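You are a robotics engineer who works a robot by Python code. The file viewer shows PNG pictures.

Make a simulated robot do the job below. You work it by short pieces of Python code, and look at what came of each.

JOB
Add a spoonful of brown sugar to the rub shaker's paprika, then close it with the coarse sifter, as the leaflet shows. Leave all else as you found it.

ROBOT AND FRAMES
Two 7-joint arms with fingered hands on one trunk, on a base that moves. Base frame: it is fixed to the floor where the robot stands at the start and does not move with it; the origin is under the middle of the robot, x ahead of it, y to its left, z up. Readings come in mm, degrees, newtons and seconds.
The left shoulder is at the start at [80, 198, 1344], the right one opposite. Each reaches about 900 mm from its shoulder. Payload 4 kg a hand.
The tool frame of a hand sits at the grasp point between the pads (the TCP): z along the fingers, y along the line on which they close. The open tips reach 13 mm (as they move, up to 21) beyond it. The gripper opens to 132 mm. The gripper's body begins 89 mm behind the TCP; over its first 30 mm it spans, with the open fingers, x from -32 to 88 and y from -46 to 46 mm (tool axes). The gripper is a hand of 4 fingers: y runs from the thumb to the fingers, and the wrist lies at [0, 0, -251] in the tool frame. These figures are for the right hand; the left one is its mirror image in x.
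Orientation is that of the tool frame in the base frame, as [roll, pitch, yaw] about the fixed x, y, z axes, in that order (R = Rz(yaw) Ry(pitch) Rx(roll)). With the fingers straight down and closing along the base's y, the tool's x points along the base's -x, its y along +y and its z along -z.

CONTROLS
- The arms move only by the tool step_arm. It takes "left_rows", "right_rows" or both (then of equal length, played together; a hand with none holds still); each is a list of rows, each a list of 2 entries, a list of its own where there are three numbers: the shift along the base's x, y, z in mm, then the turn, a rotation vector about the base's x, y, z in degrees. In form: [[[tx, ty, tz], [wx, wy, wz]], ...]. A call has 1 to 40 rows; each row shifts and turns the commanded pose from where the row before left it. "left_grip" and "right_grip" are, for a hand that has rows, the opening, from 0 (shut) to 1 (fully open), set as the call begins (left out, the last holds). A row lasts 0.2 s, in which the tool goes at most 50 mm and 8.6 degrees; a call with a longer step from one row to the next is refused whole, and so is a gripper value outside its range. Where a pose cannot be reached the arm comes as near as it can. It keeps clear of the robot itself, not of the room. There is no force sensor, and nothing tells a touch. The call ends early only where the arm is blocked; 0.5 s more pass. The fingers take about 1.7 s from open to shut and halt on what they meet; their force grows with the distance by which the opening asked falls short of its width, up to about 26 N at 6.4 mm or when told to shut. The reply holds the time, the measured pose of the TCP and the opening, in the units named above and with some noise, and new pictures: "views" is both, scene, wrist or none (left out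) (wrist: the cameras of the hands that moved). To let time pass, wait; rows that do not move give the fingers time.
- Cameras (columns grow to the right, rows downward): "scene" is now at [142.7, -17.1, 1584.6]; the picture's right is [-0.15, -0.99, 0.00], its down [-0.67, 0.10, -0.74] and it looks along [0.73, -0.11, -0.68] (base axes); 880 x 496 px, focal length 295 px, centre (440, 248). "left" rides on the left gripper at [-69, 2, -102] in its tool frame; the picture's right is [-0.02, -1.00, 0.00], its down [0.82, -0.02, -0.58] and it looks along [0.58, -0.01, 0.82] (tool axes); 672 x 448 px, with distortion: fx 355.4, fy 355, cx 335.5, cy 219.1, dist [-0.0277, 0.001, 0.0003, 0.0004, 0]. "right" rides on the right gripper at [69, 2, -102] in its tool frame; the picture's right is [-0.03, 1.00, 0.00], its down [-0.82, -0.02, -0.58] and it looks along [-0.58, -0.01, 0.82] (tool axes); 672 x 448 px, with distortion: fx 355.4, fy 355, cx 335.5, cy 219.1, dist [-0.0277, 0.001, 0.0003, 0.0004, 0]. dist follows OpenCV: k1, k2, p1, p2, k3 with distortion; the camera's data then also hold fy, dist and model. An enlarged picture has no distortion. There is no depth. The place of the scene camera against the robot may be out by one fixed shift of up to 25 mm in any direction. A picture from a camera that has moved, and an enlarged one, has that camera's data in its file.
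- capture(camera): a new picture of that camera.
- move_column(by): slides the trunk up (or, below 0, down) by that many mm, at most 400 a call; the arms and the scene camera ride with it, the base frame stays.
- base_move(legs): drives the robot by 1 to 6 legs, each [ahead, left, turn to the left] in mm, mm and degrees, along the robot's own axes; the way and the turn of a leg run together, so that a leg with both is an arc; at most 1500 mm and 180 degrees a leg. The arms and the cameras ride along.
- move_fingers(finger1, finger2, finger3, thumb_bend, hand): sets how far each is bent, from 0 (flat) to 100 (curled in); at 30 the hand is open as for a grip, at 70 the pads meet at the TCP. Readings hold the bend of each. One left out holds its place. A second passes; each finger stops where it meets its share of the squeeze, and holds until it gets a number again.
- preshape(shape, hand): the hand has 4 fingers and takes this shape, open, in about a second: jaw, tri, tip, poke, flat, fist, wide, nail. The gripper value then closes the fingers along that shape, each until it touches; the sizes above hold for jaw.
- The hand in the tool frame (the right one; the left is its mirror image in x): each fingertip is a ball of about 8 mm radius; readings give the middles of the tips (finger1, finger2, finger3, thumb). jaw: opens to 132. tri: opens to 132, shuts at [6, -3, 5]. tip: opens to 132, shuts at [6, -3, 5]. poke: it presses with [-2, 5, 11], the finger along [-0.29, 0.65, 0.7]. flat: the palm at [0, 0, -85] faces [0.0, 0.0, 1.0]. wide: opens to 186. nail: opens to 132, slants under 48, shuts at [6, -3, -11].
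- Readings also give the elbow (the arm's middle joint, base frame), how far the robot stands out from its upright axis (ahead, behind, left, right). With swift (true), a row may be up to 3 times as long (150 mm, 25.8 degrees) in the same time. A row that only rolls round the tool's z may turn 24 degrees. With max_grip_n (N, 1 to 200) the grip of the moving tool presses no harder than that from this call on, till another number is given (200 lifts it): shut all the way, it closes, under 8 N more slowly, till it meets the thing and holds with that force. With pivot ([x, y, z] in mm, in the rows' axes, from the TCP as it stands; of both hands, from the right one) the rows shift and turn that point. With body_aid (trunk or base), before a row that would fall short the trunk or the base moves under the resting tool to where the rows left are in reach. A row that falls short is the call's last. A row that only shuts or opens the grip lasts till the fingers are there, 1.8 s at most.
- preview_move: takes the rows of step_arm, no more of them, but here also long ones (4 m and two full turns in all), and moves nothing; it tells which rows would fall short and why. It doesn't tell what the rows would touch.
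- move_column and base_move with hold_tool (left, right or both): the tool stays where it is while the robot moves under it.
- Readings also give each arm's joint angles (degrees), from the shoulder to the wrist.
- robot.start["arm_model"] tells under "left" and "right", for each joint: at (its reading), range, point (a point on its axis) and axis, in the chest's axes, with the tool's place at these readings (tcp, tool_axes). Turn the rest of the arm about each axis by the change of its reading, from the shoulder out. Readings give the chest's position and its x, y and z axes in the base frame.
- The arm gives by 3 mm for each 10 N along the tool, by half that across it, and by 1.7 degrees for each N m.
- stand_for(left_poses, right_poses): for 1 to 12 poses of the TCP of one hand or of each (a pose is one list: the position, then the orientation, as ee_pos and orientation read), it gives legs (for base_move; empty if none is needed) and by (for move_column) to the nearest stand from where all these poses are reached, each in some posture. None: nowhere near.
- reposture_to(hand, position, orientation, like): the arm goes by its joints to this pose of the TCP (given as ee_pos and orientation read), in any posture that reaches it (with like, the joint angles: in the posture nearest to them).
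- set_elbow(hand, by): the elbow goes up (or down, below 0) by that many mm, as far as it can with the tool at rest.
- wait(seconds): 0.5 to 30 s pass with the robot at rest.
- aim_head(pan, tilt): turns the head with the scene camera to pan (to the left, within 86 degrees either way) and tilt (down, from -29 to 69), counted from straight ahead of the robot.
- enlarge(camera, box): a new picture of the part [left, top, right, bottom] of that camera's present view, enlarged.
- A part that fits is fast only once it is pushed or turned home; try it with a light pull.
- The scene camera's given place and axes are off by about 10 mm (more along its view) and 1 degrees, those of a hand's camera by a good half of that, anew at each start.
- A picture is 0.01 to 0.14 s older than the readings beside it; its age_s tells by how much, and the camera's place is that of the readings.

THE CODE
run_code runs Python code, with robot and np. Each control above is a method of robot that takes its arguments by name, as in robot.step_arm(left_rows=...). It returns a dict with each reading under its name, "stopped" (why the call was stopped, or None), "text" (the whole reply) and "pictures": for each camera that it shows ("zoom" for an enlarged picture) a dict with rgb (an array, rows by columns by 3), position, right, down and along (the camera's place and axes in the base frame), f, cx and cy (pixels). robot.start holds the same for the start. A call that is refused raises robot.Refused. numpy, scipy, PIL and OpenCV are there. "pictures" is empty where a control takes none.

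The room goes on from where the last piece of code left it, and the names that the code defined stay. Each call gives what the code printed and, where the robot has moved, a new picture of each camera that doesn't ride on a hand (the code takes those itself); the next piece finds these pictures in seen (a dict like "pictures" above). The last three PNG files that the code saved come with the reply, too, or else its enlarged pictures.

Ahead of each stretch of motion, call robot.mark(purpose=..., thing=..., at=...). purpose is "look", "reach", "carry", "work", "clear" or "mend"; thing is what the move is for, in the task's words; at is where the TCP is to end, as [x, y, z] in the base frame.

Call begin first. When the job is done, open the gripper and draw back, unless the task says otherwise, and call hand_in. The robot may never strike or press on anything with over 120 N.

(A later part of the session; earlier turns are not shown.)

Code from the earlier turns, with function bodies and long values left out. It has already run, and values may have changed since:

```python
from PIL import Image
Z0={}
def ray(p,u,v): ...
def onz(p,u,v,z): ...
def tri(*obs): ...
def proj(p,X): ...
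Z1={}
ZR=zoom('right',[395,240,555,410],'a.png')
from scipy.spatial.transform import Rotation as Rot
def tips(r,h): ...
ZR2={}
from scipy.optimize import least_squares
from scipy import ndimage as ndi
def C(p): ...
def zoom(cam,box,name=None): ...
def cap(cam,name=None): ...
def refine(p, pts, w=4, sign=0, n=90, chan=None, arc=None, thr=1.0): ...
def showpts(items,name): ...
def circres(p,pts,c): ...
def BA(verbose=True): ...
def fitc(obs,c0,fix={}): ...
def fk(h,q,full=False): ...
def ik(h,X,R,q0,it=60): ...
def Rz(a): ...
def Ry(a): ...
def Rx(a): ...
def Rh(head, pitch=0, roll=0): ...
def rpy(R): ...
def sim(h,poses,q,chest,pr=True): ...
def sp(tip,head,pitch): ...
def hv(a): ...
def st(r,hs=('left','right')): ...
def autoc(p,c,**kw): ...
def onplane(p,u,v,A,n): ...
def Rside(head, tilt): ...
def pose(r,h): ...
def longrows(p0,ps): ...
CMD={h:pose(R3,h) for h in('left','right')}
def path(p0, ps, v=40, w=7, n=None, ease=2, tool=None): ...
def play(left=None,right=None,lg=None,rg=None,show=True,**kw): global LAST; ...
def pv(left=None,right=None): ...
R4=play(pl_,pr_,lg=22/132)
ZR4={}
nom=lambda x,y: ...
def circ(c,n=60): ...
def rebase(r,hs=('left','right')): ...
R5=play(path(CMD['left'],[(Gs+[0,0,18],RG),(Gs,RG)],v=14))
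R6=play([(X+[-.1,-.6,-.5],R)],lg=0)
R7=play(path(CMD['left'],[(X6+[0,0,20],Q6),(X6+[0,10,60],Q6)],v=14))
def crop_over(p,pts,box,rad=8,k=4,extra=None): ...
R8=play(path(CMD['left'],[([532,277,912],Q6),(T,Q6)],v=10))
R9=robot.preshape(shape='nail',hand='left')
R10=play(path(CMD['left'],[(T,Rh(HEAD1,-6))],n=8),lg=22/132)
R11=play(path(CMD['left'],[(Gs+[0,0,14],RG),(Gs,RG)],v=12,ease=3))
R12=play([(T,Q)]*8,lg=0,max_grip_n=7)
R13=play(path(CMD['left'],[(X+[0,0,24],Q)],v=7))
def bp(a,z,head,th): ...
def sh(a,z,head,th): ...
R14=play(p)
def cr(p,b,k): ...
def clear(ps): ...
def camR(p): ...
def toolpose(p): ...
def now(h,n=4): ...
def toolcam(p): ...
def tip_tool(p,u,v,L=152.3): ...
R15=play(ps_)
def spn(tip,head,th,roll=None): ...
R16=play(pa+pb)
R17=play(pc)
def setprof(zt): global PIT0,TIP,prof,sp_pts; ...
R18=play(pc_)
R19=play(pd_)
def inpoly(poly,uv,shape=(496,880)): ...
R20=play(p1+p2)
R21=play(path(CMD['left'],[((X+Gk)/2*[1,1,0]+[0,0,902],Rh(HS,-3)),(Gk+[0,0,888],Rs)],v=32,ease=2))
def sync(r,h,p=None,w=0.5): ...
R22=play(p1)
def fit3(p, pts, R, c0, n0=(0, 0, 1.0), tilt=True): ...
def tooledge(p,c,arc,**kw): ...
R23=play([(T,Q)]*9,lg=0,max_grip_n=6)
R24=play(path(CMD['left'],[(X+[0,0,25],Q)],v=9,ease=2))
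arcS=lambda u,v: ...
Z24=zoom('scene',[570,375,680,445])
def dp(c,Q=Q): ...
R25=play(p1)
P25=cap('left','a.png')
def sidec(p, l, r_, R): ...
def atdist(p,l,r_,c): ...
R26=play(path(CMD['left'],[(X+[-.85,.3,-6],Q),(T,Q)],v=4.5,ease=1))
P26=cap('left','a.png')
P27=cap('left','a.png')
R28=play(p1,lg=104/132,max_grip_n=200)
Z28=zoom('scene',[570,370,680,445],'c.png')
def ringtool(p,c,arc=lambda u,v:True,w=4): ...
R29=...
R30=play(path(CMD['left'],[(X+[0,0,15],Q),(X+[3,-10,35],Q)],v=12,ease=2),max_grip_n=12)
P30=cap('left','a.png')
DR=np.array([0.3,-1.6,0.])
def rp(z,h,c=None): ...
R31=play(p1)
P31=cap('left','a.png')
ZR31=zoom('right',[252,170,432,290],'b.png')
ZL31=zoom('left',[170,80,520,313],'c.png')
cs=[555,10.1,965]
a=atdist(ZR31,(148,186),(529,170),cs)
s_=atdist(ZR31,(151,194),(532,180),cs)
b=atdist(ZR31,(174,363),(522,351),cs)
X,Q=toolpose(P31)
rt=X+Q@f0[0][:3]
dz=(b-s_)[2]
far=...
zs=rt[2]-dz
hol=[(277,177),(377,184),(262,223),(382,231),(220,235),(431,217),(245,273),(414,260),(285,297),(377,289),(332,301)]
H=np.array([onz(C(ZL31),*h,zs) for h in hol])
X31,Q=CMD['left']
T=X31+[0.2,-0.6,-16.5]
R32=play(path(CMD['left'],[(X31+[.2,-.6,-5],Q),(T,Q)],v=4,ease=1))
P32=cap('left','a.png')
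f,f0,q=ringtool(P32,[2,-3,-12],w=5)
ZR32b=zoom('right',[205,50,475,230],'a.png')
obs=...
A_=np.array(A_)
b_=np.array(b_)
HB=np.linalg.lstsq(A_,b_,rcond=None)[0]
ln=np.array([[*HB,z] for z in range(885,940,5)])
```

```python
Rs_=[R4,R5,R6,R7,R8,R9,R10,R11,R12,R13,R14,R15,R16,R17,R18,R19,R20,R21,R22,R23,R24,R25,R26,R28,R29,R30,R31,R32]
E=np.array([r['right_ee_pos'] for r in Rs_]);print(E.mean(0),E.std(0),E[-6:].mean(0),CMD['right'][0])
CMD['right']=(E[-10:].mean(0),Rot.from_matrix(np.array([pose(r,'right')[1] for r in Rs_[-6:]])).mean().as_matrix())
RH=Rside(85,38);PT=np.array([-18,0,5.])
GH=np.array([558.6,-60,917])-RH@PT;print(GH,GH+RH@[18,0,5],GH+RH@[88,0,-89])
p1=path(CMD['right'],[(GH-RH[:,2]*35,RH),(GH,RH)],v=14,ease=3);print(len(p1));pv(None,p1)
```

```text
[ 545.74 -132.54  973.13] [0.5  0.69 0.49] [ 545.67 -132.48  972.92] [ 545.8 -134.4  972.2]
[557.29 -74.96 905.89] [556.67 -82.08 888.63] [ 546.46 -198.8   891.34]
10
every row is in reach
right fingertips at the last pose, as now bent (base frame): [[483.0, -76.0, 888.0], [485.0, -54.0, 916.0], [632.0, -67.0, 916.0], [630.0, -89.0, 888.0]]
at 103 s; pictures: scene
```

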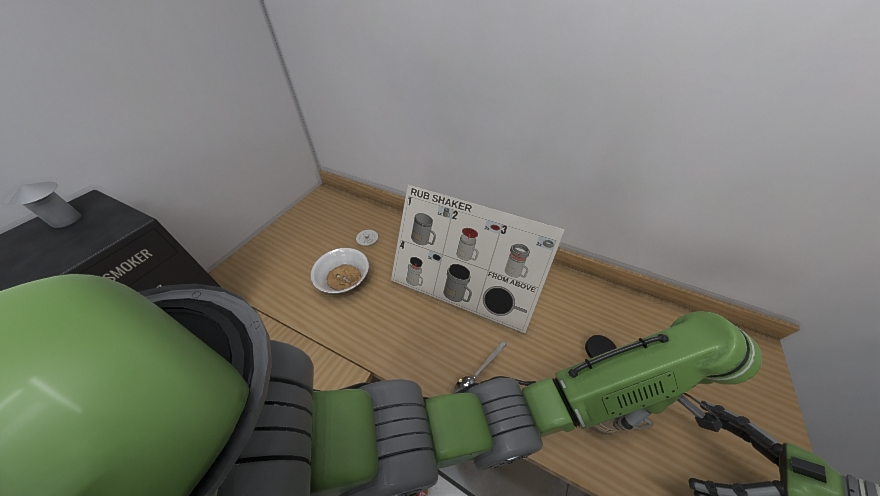

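```python
robot.mark(purpose='reach',thing='rub shaker handle',at=list(map(float,GH)))
R33=play(None,p1,rg=28/132)
print(R33['right_fingertips'],tips(R33,'right'),R33['left_ee_pos'])
PR33=cap('right','a.png');P33=cap('left','b.png');Z33=zoom('scene',[590,385,730,475],'c.png')
```

```text
right rows 10 err [ 0.3 -0.4 -1.1] [ 0.1 -0.  -0. ]
t 105.3 stopped None chest [105.9, 197.1, 1358.1]
right [557.6, -75.4, 904.8] [-180.0, 52.1, -95.0] w 27.2 jaw q [37.7, -2.4, 50.6, 40.2, 163.9, 151.1, -85.5] bend [62.0, 62.0, 62.0, 61.0]
[[17.8, 20.7, 5.3], [-18.3, 20.7, 4.6], [-17.5, -21.7, 5.5], [17.9, -21.1, 5.0]] [[536.39 -80.32 887.5 ]
 [538.27 -58.78 916.41]
 [580.53 -62.26 915.23]
 [578.01 -84.26 887.6 ]] [556.9, 8.7, 974.6]
at 105 s; pictures: scene, a.png, b.png, c.png
```

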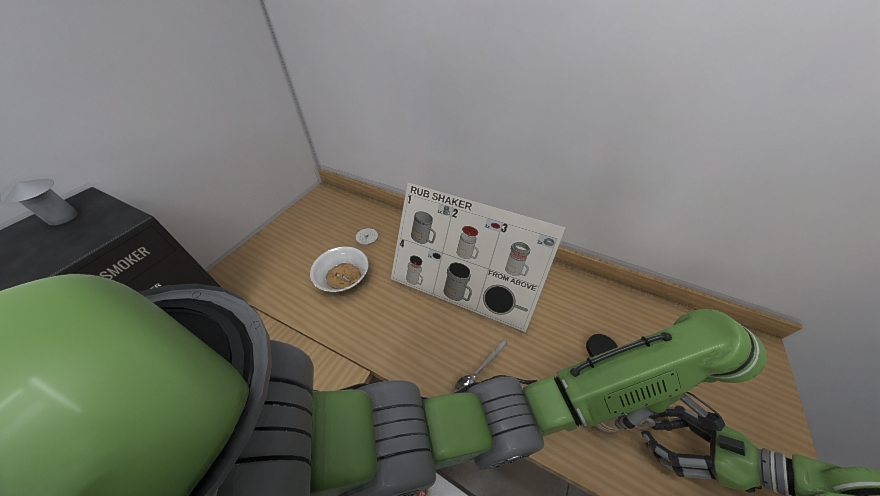

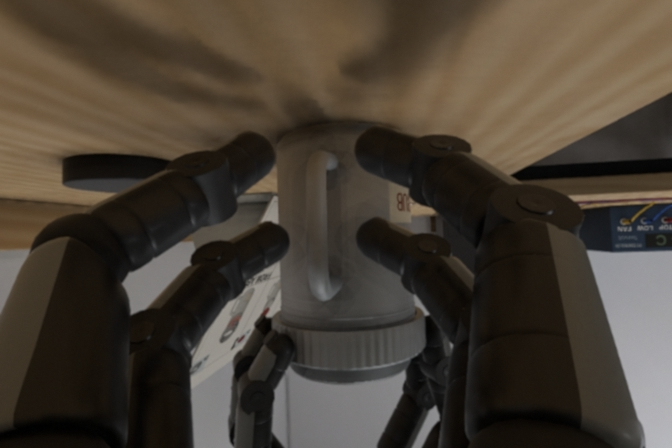

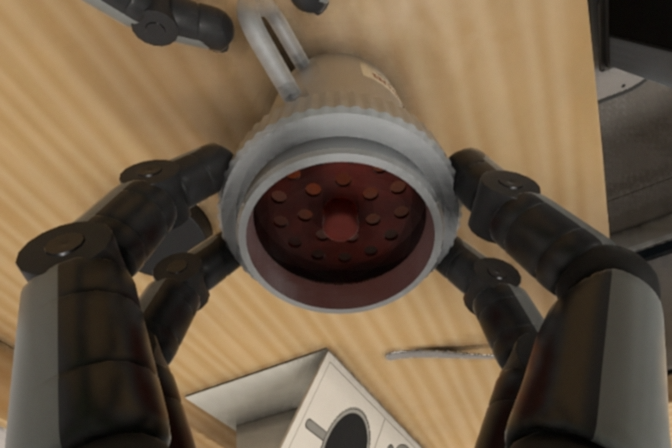

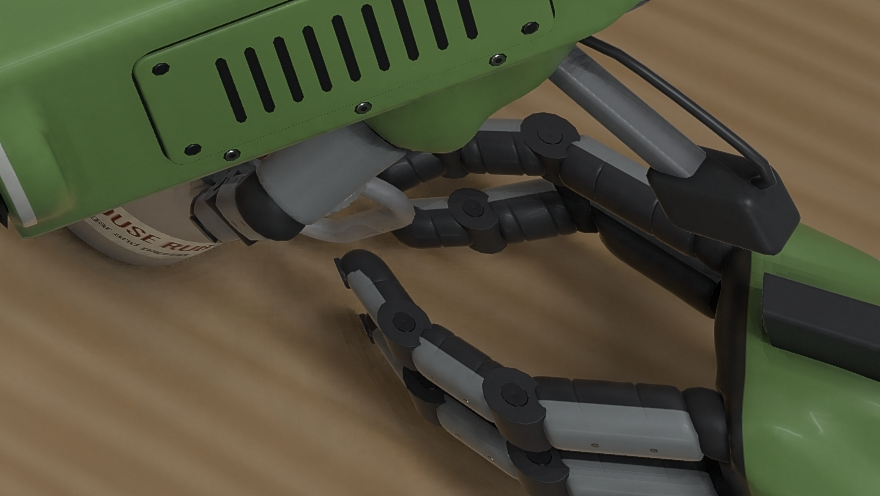

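```python
pl=C(P33);print(onz(pl,214,31,916),onz(pl,310,-7,916),proj(pl,[[*HB,890],[*HB,917],[*HB,934]]),proj(pl,tips(R33,'right')[1:3]))
print(tri((C(Z33),366,272),(C(PR33),378,239)),tri((pl,214,31),(C(PR33),268,242)),tri((C(Z33),378,226),(C(PR33),318,238)))
X,Q=CMD['right'];T=X+Q@np.array([0,-1.6,0])+[0,0.3,0];print(T-X)
robot.mark(purpose='reach',thing='rub shaker handle',at=list(map(float,T)))
R34=play(None,[(T,Q)]*5,rg=0,max_grip_n=10)
print(R34['right_fingertips'],R34['left_gripper_width'],R34['left_ee_pos'])
PR34=cap('right','a.png');P34=cap('left','b.png');ZR34=zoom('right',[225,260,465,420],'c.png')
```

```text
[580.51 -60.77 916.  ] [538.21 -56.54 916.  ] [[267.87   1.79]
 [257.44   5.52]
 [248.98   8.55]] [[307.28 -12.97]
 [212.43  27.2 ]]
(array([536.42, -57.76, 918.27]), [1.4, 1.4]) (array([579.07, -60.47, 917.6 ]), [0.9, 0.9]) (array([557.63, -61.6 , 916.25]), [0.4, 0.4])
[1.59 0.16 0.  ]
right rows 5 err [ 1.1 -0.1 -1.2] [0.1 0.1 0.1]
t 106.8 stopped None chest [106.0, 197.2, 1358.2]
right [560.0, -74.9, 904.7] [179.9, 52.1, -95.0] w 0.0 jaw q [37.6, -1.8, 50.0, 40.0, 164.4, 150.7, -85.2] bend [71.0, 69.0, 68.0, 70.0]
[[18.1, 4.5, 4.7], [-17.8, 9.7, 5.6], [-17.7, -10.2, 6.2], [18.2, -6.9, 5.2]] 71.2 [557.0, 8.7, 974.5]
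at 107 s; pictures: scene, a.png, b.png, c.png
```

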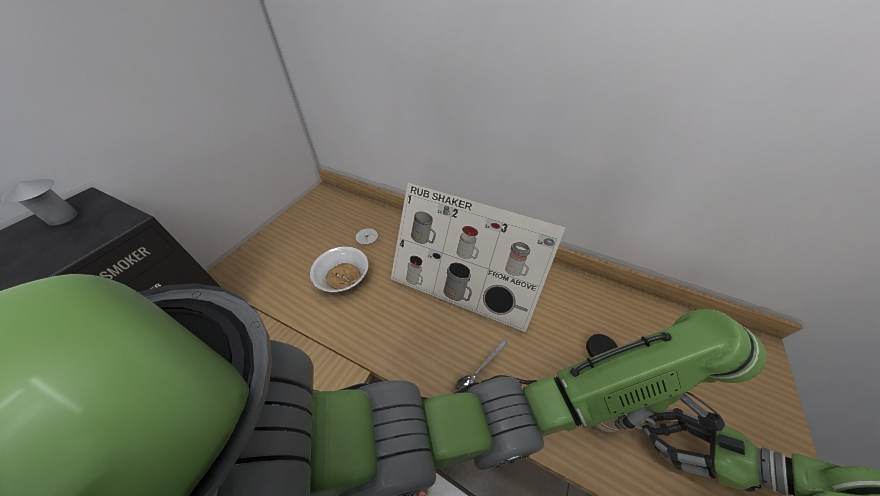

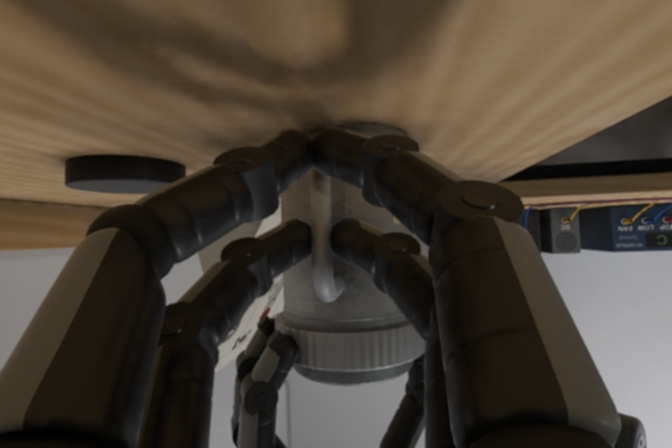

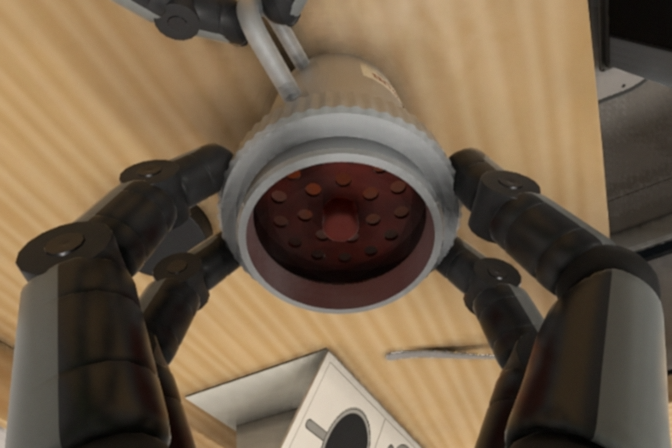

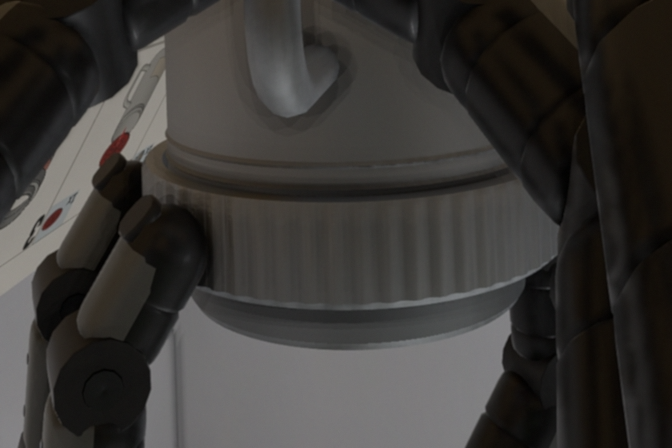

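```python
X,Q=CMD['left'];AX=X+Q@DR;print(AX);HC=425.;ZC=AX[2]
def screw(dh,dz,step=8.3):
    global HC,ZC
    n=int(np.ceil(abs(dh)/step));out=[]
    for k in range(1,n+1):
        R=Rh(HC+dh*k/n);out.append((np.array([AX[0],AX[1],ZC+dz*k/n])-R@DR,R))
    HC+=dh;ZC+=dz;return out
p1=screw(-116,-0.8);pv(p1)
robot.mark(purpose='work',thing='ring',at=list(map(float,p1[-1][0])))
R35=play(p1)
def look(n):
    a=cap('right','a.png');b=cap('left','b.png');c=zoom('right',[225,260,465,420],'c.png')
    f,f0,q=ringtool(b,[2,-3,-12],w=6);print(f,f0,'toolz',toolpose(b)[0],'cmd',CMD['left'][0]);return a,b,c
L35=look(35)
```

```text
[555.2   9.5 971.5]
every row is in reach
left fingertips at the last pose, as now bent (base frame): [[511.0, -3.0, 966.0], [532.0, -32.0, 966.0], [601.0, 24.0, 966.0], [577.0, 52.0, 966.0]]
left rows 14 err [ 1.5 -0.2  3. ] [ 0.2 -0.2  0.3]
t 110.1 stopped None chest [106.2, 197.4, 1358.2]
left [555.3, 8.5, 973.7] [-179.7, 0.0, -50.7] w 71.2 jaw q [-46.6, 25.6, 33.6, 51.3, 123.3, 143.2, 29.3] bend [50.0, 49.0, 47.0, 48.0]
(array([  2.29,  -3.26, -12.21,  -0.39,  -0.64]), 0.05) (array([  2.54,  -3.21, -11.78,  -0.  ,  -0.  ]), 0.13) toolz [554.93   7.48 973.53] cmd [553.77   8.73 970.7 ]
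at 110 s; pictures: scene, a.png, b.png, c.png
```

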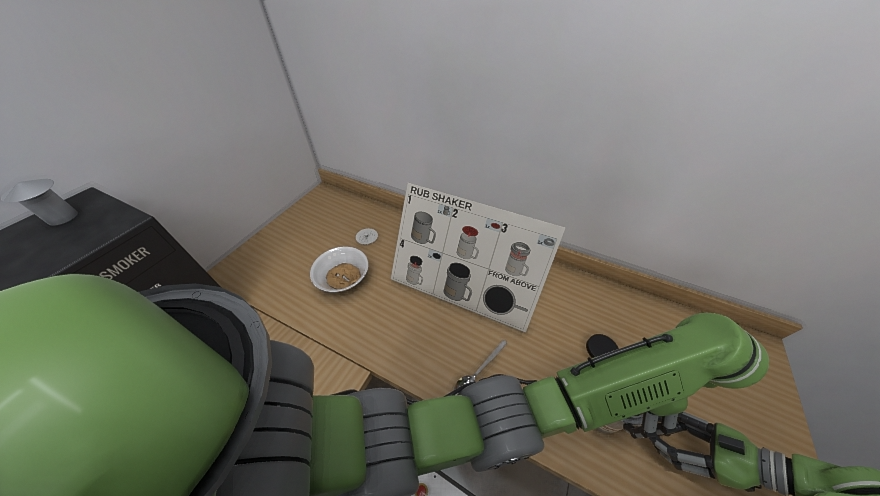

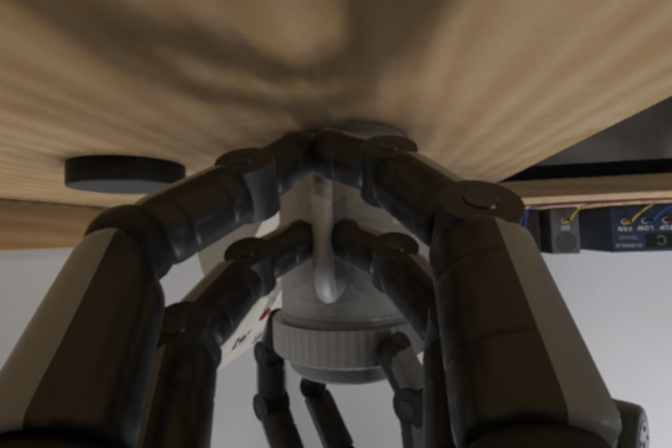

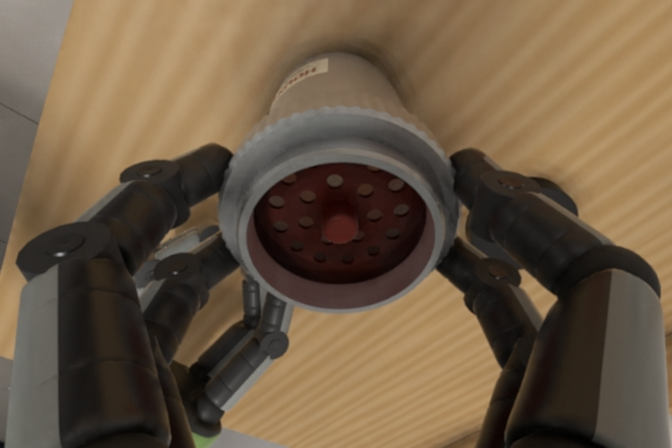

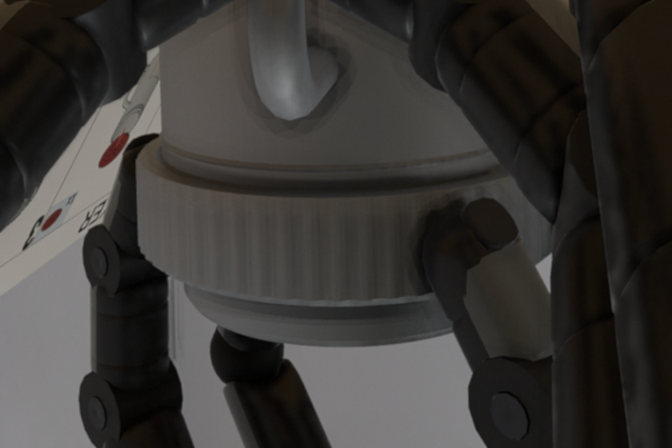

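```python
AX[:2]+=[0.5,0]
p1=screw(-189,-1.6);pv(p1)
robot.mark(purpose='work',thing='ring',at=list(map(float,p1[-1][0])))
R36=play(p1)
L36=look(36);print(R36['right_ee_pos'],R36['right_fingertips'])
```

```text
every row is in reach
left fingertips at the last pose, as now bent (base frame): [[602.0, 15.0, 963.0], [584.0, 46.0, 963.0], [508.0, 3.0, 964.0], [527.0, -29.0, 964.0]]
left rows 23 err [ 0.7 -2.   3.4] [-0.3 -0.1 -0.1]
t 115.2 stopped None chest [105.9, 195.5, 1359.3]
left [557.9, 8.0, 972.5] [-179.9, 0.3, 119.9] w 71.3 jaw q [-46.0, 19.3, 59.1, 22.3, 136.5, 124.8, -147.8] bend [50.0, 49.0, 47.0, 48.0]
(array([  2.19,  -3.15, -12.14,  -0.26,  -0.55]), 0.05) (array([  2.41,  -3.12, -11.77,  -0.  ,  -0.  ]), 0.11) toolz [557.13   8.9  971.24] cmd [557.24  10.04 969.1 ]
[558.2, -75.4, 905.5] [[17.7, 3.4, 3.7], [-18.0, 8.8, 5.2], [-17.6, -7.6, 5.3], [18.4, -5.3, 4.1]]
at 115 s; pictures: scene, a.png, b.png, c.png
```

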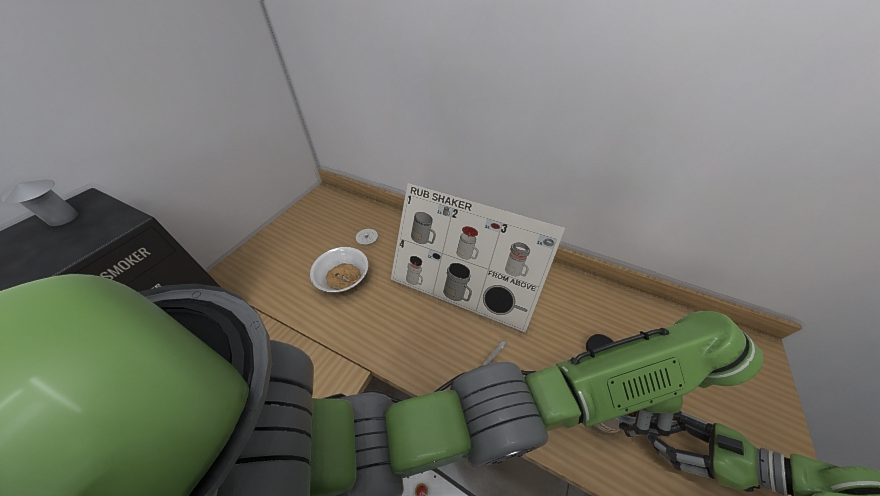

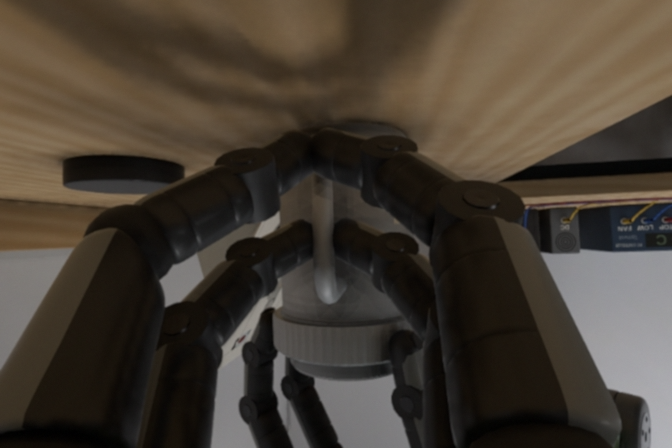

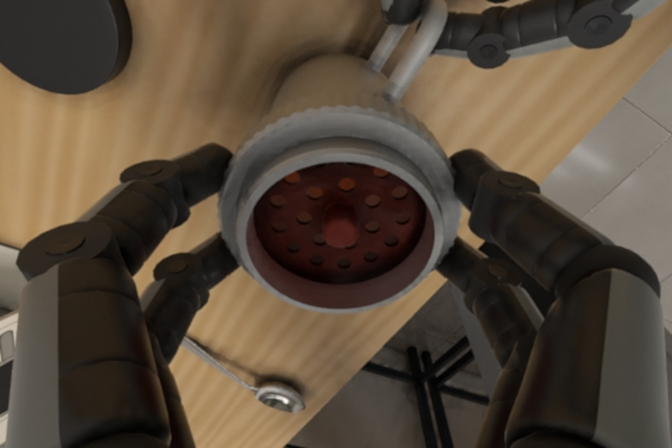

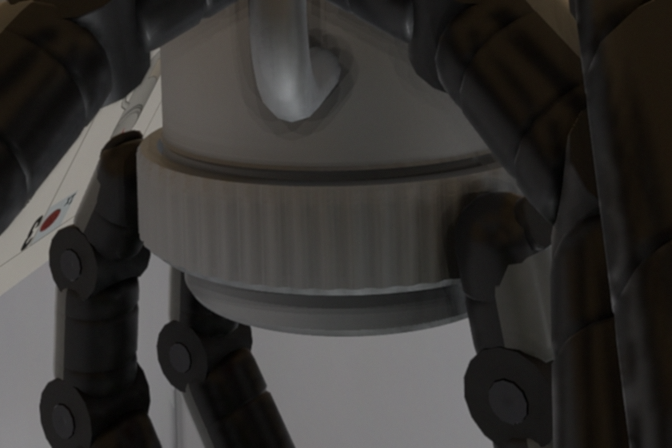

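```python
ZL36=zoom('left',[215,140,465,320])
def holes(p,z0,c0):
    # fit the hole pattern of the sifter in the tool frame
    tc=toolcam(p);g=p['rgb'].astype(float);s=ndi.gaussian_filter(g[...,1]/(g[...,0]+8),1.5)
    return s
a=(255*(np.clip(ZL36['rgb']/150.,0,1))**0.7).astype(np.uint8);Image.fromarray(a).resize((1344,896),Image.BICUBIC).save('a.png')
tc=toolcam(P30)
low=refine(P30,[(255,215),(275,248),(305,267),(340,273),(375,267),(405,248),(424,218),(340,140),(270,165),(410,165)],sign=-1,w=4,n=150,arc=lambda u,v:v>228)
top=ringtool(P30,[2,-3,-12])[0][0]
print(top,fitc.__name__)
def fz(tc,pts,c,R):
    return least_squares(lambda z:circres(tc,pts,np.array([c[0],c[1],z[0],R])),[0.]).x
print('inner wall bottom',fz(tc,low,top,30.9))
```

```text
[  1.91  -3.06 -12.06  -0.35  -0.59] fitc
inner wall bottom [6.43]
at 115 s; pictures: a.png
```

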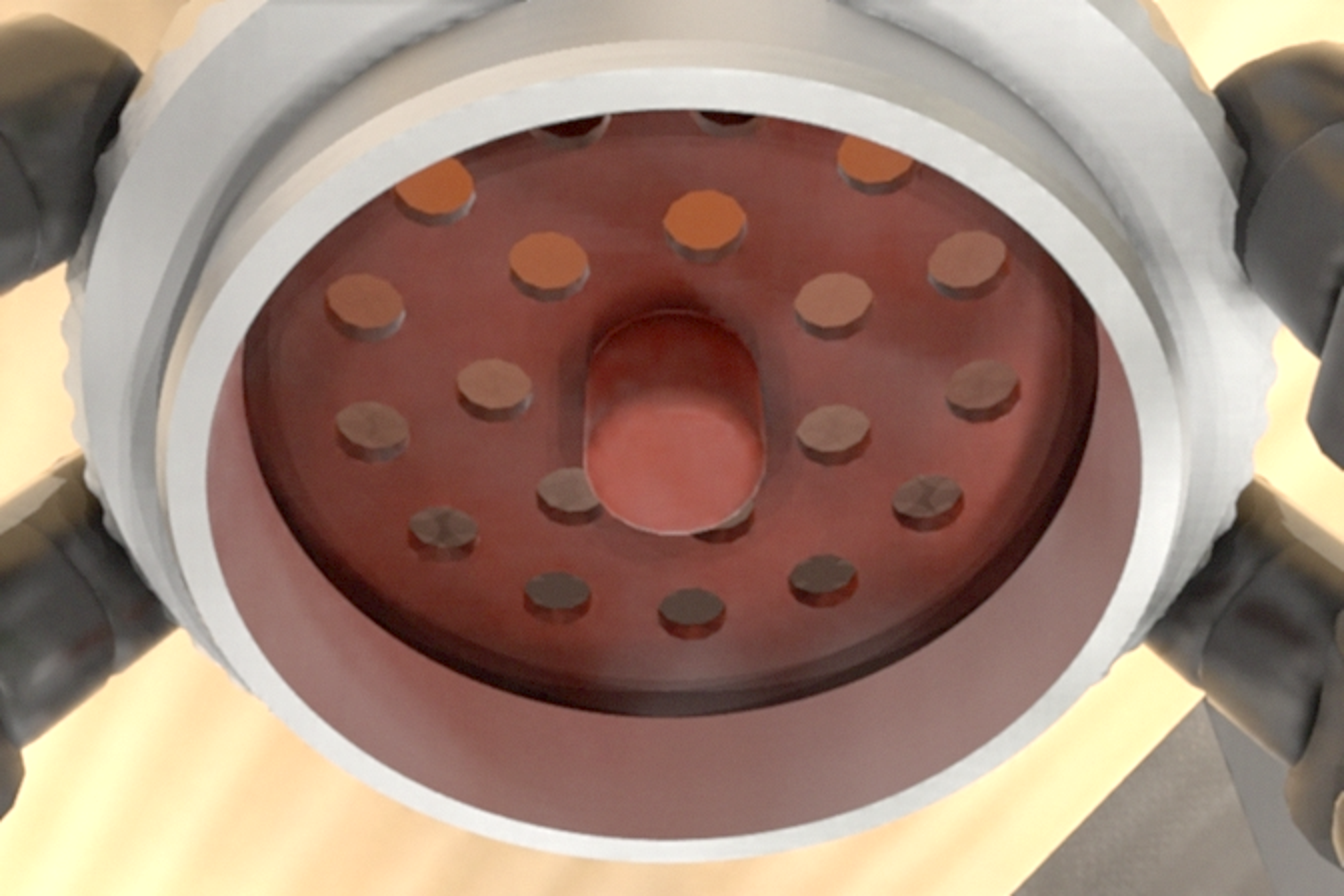

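```python
tc=toolcam(ZL36)
h2=np.array([(435,192),(365,307),(372,431),(443,533),(557,598),(691,613),(823,581),(927,502),(982,390),(967,264),(875,162)])/2-.25
fs=fit3(tc,h2,23.15,[2,-3,5],tilt=False);print('sifter',fs)
lowp=np.array([(243,350),(270,490),(340,590),(440,660),(560,705),(670,717),(790,703),(900,665),(1000,590),(1070,480),(1099,360)])/2-.25
print('inner bottom',fit3(tc,lowp,30.9,[2,-3,2],tilt=False),fz(tc,lowp,[2.4,-3.1],30.9))
tp_=np.array([(206,470),(245,335),(400,185),(540,125),(680,109),(830,125),(980,200),(1100,325),(1142,480),(1090,640),(900,795),(670,838),(450,790),(270,650)])/2-.25
print('top',fit3(tc,tp_,30.9,[2,-3,-12],tilt=False))
print('knob',onz(tc,338,228,fs[0][2]-10.3))
```

```text
sifter (array([ 1.81, -3.33,  4.65, -0.  , -0.  ]), 0.11)
inner bottom (array([ 1.97, -3.26,  0.85,  0.  ,  0.  ]), 0.18) [1.21]
top (array([  2.57,  -3.44, -11.59,   0.  ,  -0.  ]), 0.23)
knob [ 1.02 -3.47 -5.65]
at 115 s; pictures: none, as the robot has not moved
```

```python
X,Q=CMD['left']
ZC=970.3;C0=np.array([AX[0]+0.2,AX[1]-1.0,ZC])
rows=[(X+[0,0,1.5],Q),(C0+[0,0,1.2],Q),(C0+[0,0,1.2],Q)]
wts=np.array([8,15]+[22]*12+[12,6.]);wts*=305/wts.sum()
rows+=[(C0+[0,0,1.2],Rh(120+a)) for a in np.cumsum(wts)]
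HC=425.;rows.append((C0,Rh(HC)))
robot.mark(purpose='work',thing='ring',at=list(map(float,C0)))
R37=play(rows,lg=97/132)
L37=look(37);print(R37['right_ee_pos'],R37['right_fingertips'])
```

```text
left rows 20 err [-0.1 -0.4 -0.1] [-0.1  0.2 -0. ]
t 119.7 stopped None chest [107.8, 195.0, 1359.7]
left [555.8, 8.1, 970.2] [-179.9, 0.2, 65.0] w 97.7 jaw q [-46.2, 34.4, 11.9, 67.6, 117.7, 150.9, 138.5] bend [41.0, 41.0, 40.0, 40.0]
(array([  3.24,  -3.53, -10.58,  -0.12,  -0.38]), 0.42) (array([  3.44,  -3.55, -10.28,  -0.  ,  -0.  ]), 0.42) toolz [556.6    8.33 969.91] cmd [555.9   8.5 970.3]
[559.3, -76.4, 904.6] [[17.7, 3.4, 3.7], [-18.7, 4.0, 3.8], [-17.6, -4.4, 4.2], [18.4, -5.3, 4.1]]
at 120 s; pictures: scene, a.png, b.png, c.png
```

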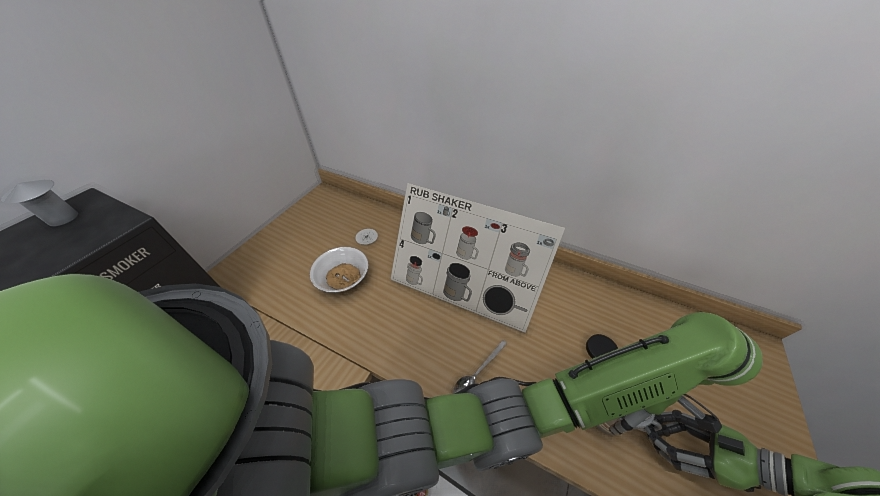

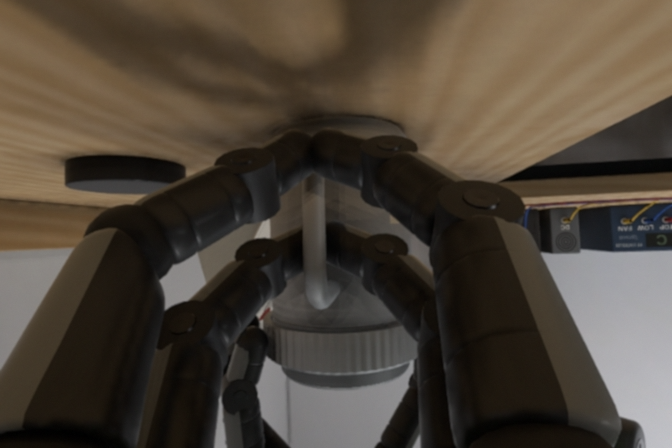

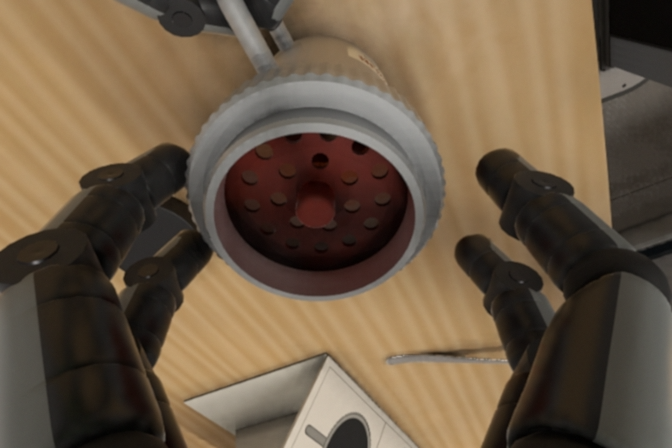

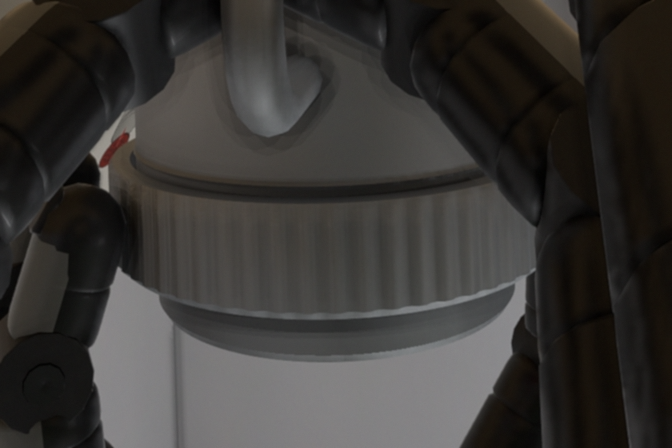

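```python
P37=L37[1];tc=toolcam(P37)
q=refine(P37,[(216,205),(240,160),(315,133),(385,160),(415,210),(390,265),(315,295),(240,262)],sign=1,w=5);q=refine(P37,q,sign=1,w=2)
f=fit3(tc,q,30.9,[-6,4,-10]);f0=fit3(tc,q,30.9,[-6,4,-10],tilt=False);print(f,f0)
showpts([(P37,q)],'a.png')
ZL37=zoom('left',[190,120,440,300]);a=(255*(np.clip(ZL37['rgb']/150.,0,1))**0.7).astype(np.uint8);Image.fromarray(a).resize((1344,896),Image.BICUBIC).save('b.png')
Z37=zoom('scene',[590,385,730,475],'c.png')
```

```text
(array([ -7.1 ,   5.02, -14.34,  -0.38,  -0.5 ]), 0.04) (array([ -6.99,   5.1 , -14.08,  -0.  ,  -0.  ]), 0.1)
at 120 s; pictures: a.png, b.png, c.png
```

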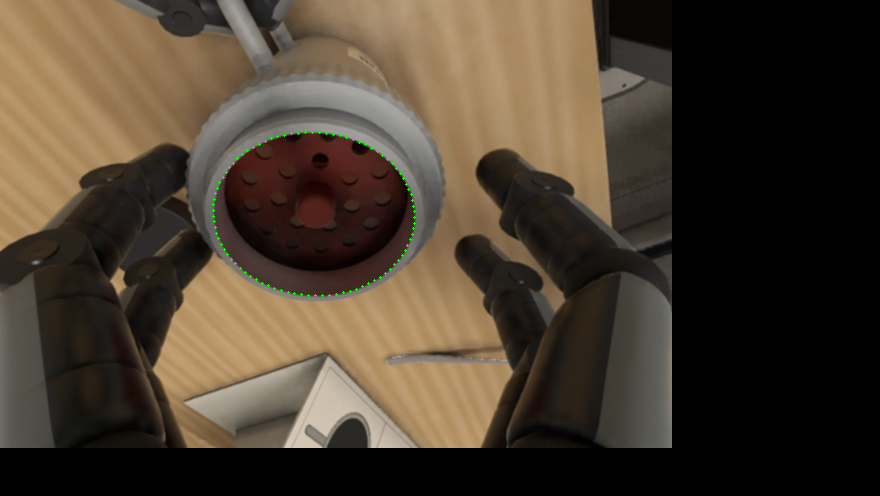

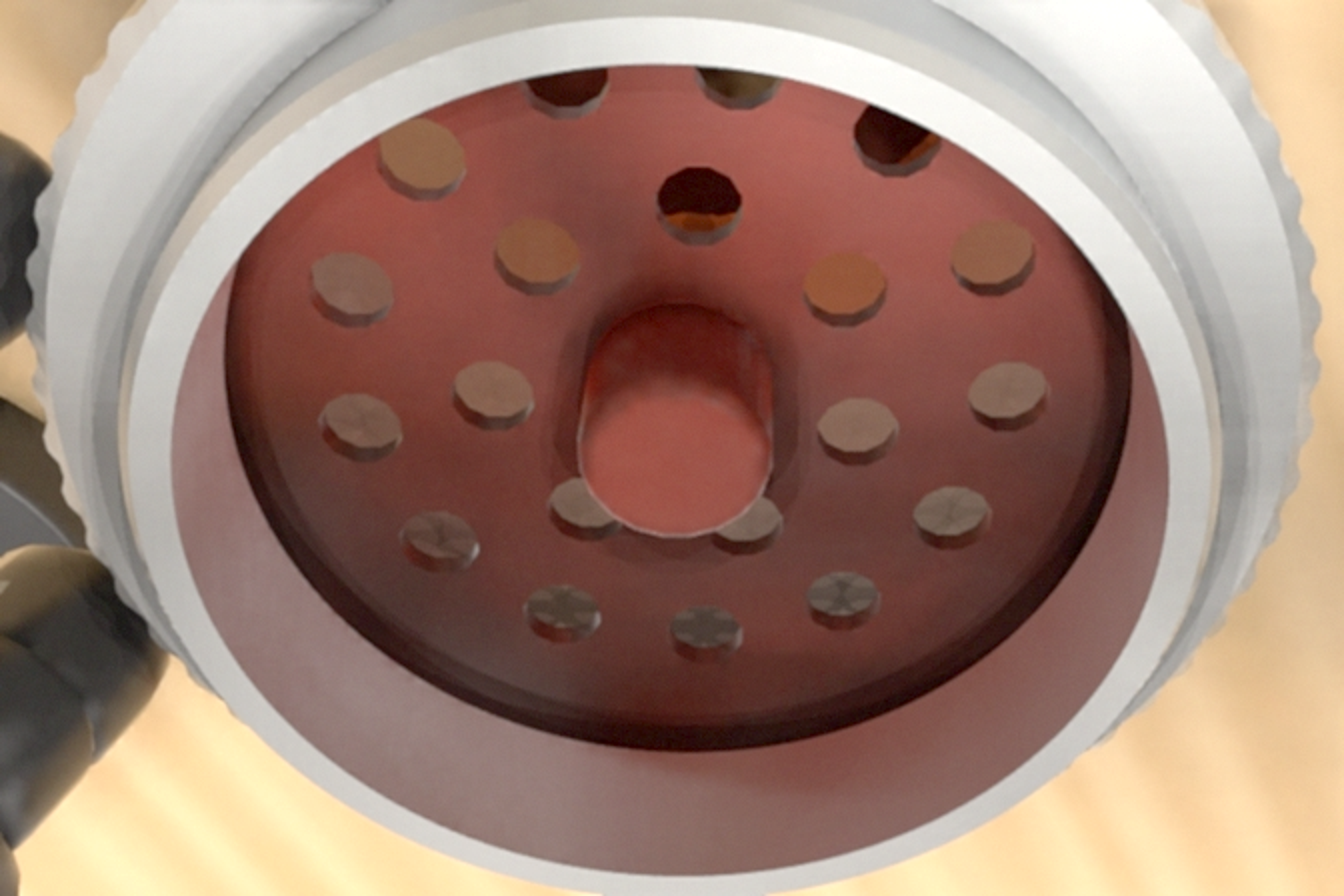

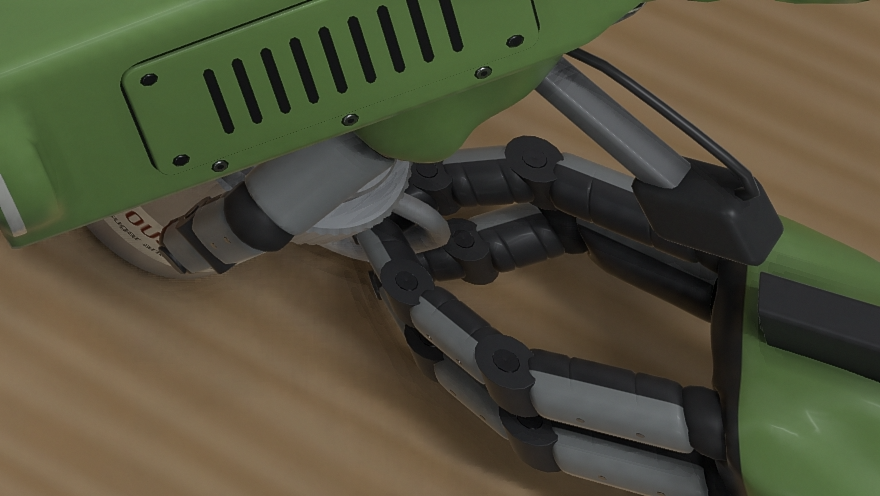

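```python
def gapz(p,h2,lowp):
    tc=toolcam(p);fs=fit3(tc,np.array(h2)/2-.25,23.15,[0,0,5],tilt=False);fl=fit3(tc,np.array(lowp)/2-.25,30.9,[0,0,2],tilt=False);print('sifter',fs,'flange',fl,'gap',round(fs[0][2]-fl[0][2],2))
gapz(ZL37,[(422,159),(351,289),(361,427),(440,541),(562,613),(706,633),(843,600),(951,517),(1008,396),(992,258),(897,137)],[(225,330),(240,465),(310,590),(420,685),(550,737),(680,750),(820,727),(950,665),(1060,555),(1120,430),(1133,350)])
X,Q=CMD['left'];T=X+Q@np.array([-9.35,8.15,-1.6]);print(T)
robot.mark(purpose='work',thing='ring',at=list(map(float,T)))
r=play(path(CMD['left'],[(T,Q)],v=7,ease=1),show=False)
r=play([CMD['left']]*3,lg=0,max_grip_n=16)
b=cap('left');f,f0,q=ringtool(b,[2,-3,-12],w=6);print(f,f0)
```

```text
sifter (array([-8.65,  5.18,  2.15, -0.  , -0.  ]), 0.04) flange (array([-7.03,  5.6 , -0.86, -0.  ,  0.  ]), 0.48) gap 3.01
[559.33  -3.42 971.9 ]
left rows 3 err [ 1.3 -0.4 -0.4] [-0.1  0.3 -0.1]
left rows 3 err [ 1.7 -0.2 -0.6] [-0.1  0.3 -0.1]
t 122.7 stopped None chest [107.9, 194.9, 1359.7]
left [561.0, -3.6, 971.3] [-179.8, 0.2, 64.9] w 72.8 jaw q [-46.8, 37.6, 9.5, 65.4, 120.3, 147.8, 141.6] bend [50.0, 49.0, 47.0, 48.0]
(array([  1.83,  -3.58, -13.44,  -0.61,  -0.51]), 0.04) (array([  2.04,  -3.5 , -13.09,  -0.  ,  -0.  ]), 0.13)
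at 123 s; pictures: scene
```

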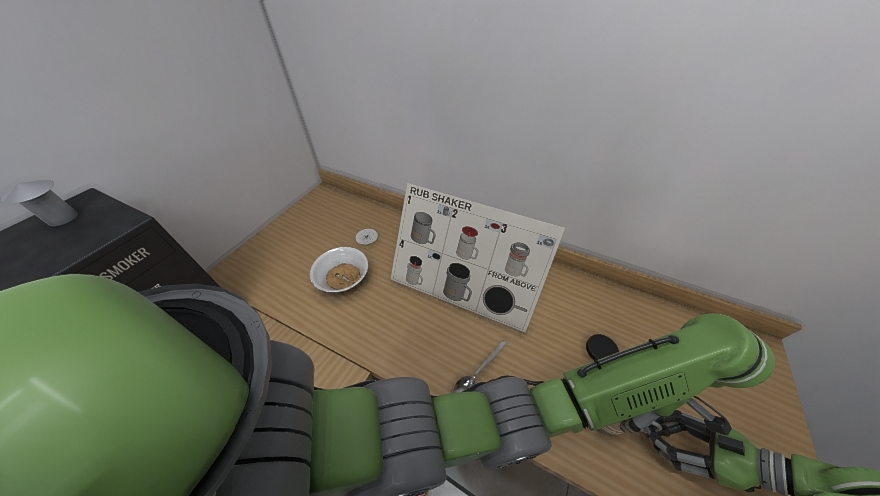

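```python
DR=np.array([0.0,-2.0,0]);X,Q=CMD['left'];AX=X+Q@DR;ZC=AX[2];HC=425.
ZL38=zoom('left',[190,80,490,320]);ZR38=zoom('right',[225,260,465,420])
p1=screw(-175,-3.0);pv(p1)
robot.mark(purpose='work',thing='ring',at=list(map(float,p1[-1][0])))
R39=play(p1)
L39=look(39);print(R39['right_ee_pos'],R39['right_fingertips'])
ZL39=zoom('left',[190,80,490,320]);Image.fromarray(np.hstack([ZL38['rgb'],ZL39['rgb']])).save('a.png')
```

```text
every row is in reach
left fingertips at the last pose, as now bent (base frame): [[522.0, 29.0, 964.0], [510.0, -4.0, 964.0], [593.0, -34.0, 964.0], [605.0, 0.0, 964.0]]
left rows 22 err [0.1 0.5 0. ] [ 0.2 -0.1  0.1]
t 127.5 stopped None chest [107.9, 195.4, 1365.9]
left [555.7, -1.4, 968.9] [180.0, 0.2, -109.9] w 72.7 jaw q [-47.1, 26.5, 34.3, 46.6, 128.1, 136.9, -24.7] bend [50.0, 49.0, 47.0, 48.0]
(array([  1.87,  -3.64, -13.34,  -0.37,  -0.49]), 0.08) (array([  2.08,  -3.58, -12.98,  -0.  ,  -0.  ]), 0.12) toolz [556.03  -2.38 968.89] cmd [555.64  -1.89 968.9 ]
[559.1, -76.5, 904.4] [[18.3, 5.4, 4.6], [-18.7, 4.0, 3.8], [-17.6, -4.4, 4.2], [18.4, -5.3, 4.1]]
at 127 s; pictures: scene, b.png, c.png, a.png
```

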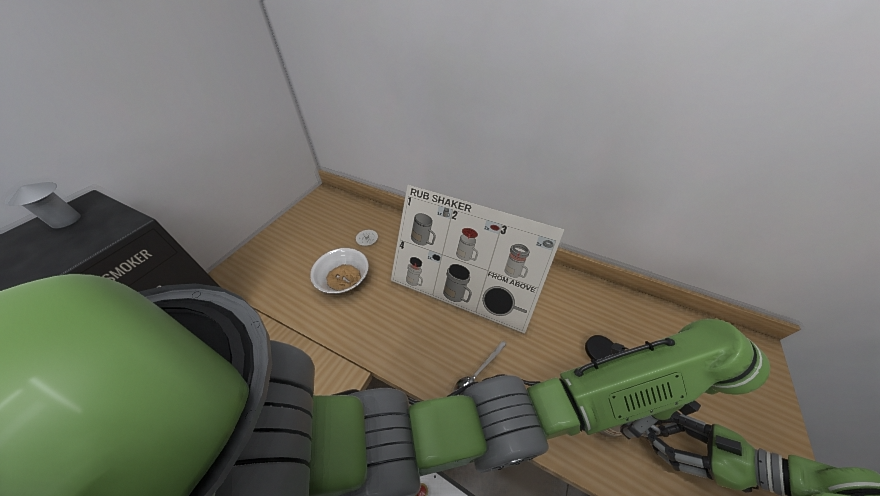

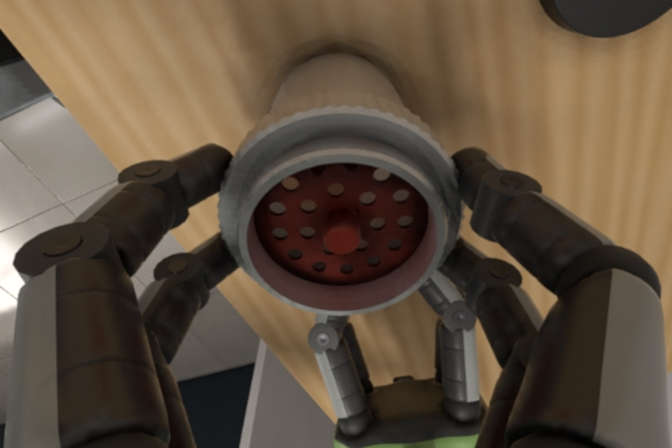

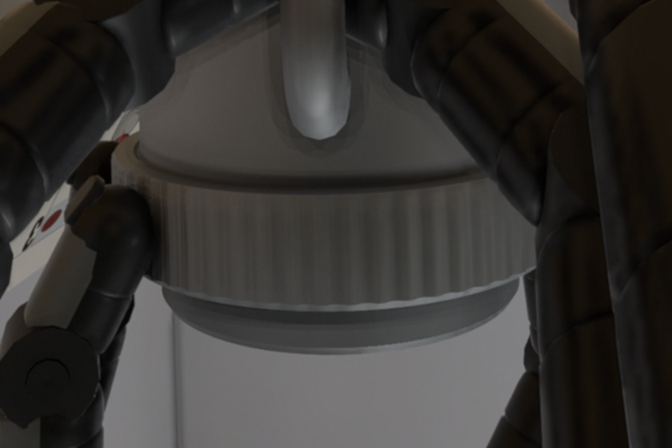

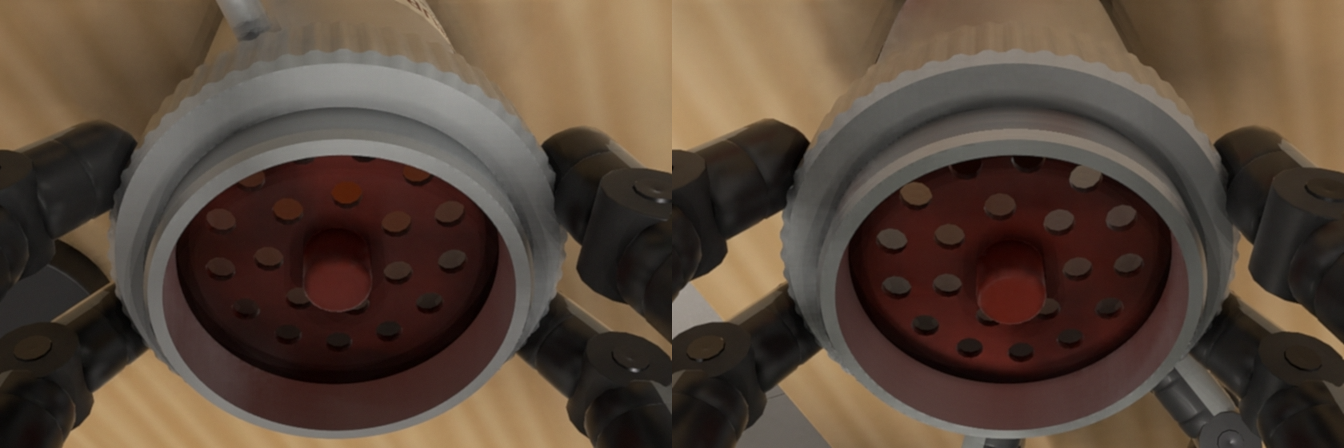

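```python
p1=screw(-70,-1.6,step=7)
robot.mark(purpose='work',thing='ring',at=list(map(float,p1[-1][0])))
R40=play(p1,max_grip_n=200)
L40=look(40);print(R40['right_ee_pos'],R40['right_orientation'],R40['right_fingertips'],R40['left_fingertips'])
ZL40=zoom('left',[190,80,490,320]);Image.fromarray(np.hstack([ZL39['rgb'],ZL40['rgb']])).save('a.png')
```

```text
left rows 10 err [-0.6  0.3  0.5] [-0.3 -0.2 -0. ]
t 129.9 stopped None chest [107.6, 195.6, 1366.0]
left [556.9, -0.3, 967.8] [-179.7, 0.2, -180.0] w 71.1 jaw q [-46.8, 23.4, 43.7, 37.2, 132.5, 130.8, -90.8] bend [50.0, 50.0, 47.0, 48.0]
(array([  1.85,  -3.48, -13.65,  -0.58,  -0.56]), 0.05) (array([  2.07,  -3.4 , -13.28,  -0.  ,  -0.  ]), 0.14) toolz [557.4   -1.14 968.12] cmd [557.52  -0.57 967.3 ]
[559.0, -76.5, 904.3] [180.0, 52.1, -95.0] [[17.5, 4.9, 4.2], [-17.9, 5.0, 3.9], [-17.6, -4.4, 4.2], [18.4, -5.3, 4.1]] [[-18.3, 40.7, 4.9], [17.6, 42.5, 5.3], [18.7, -45.7, 5.8], [-19.2, -46.0, 5.1]]
at 130 s; pictures: scene, b.png, c.png, a.png
```

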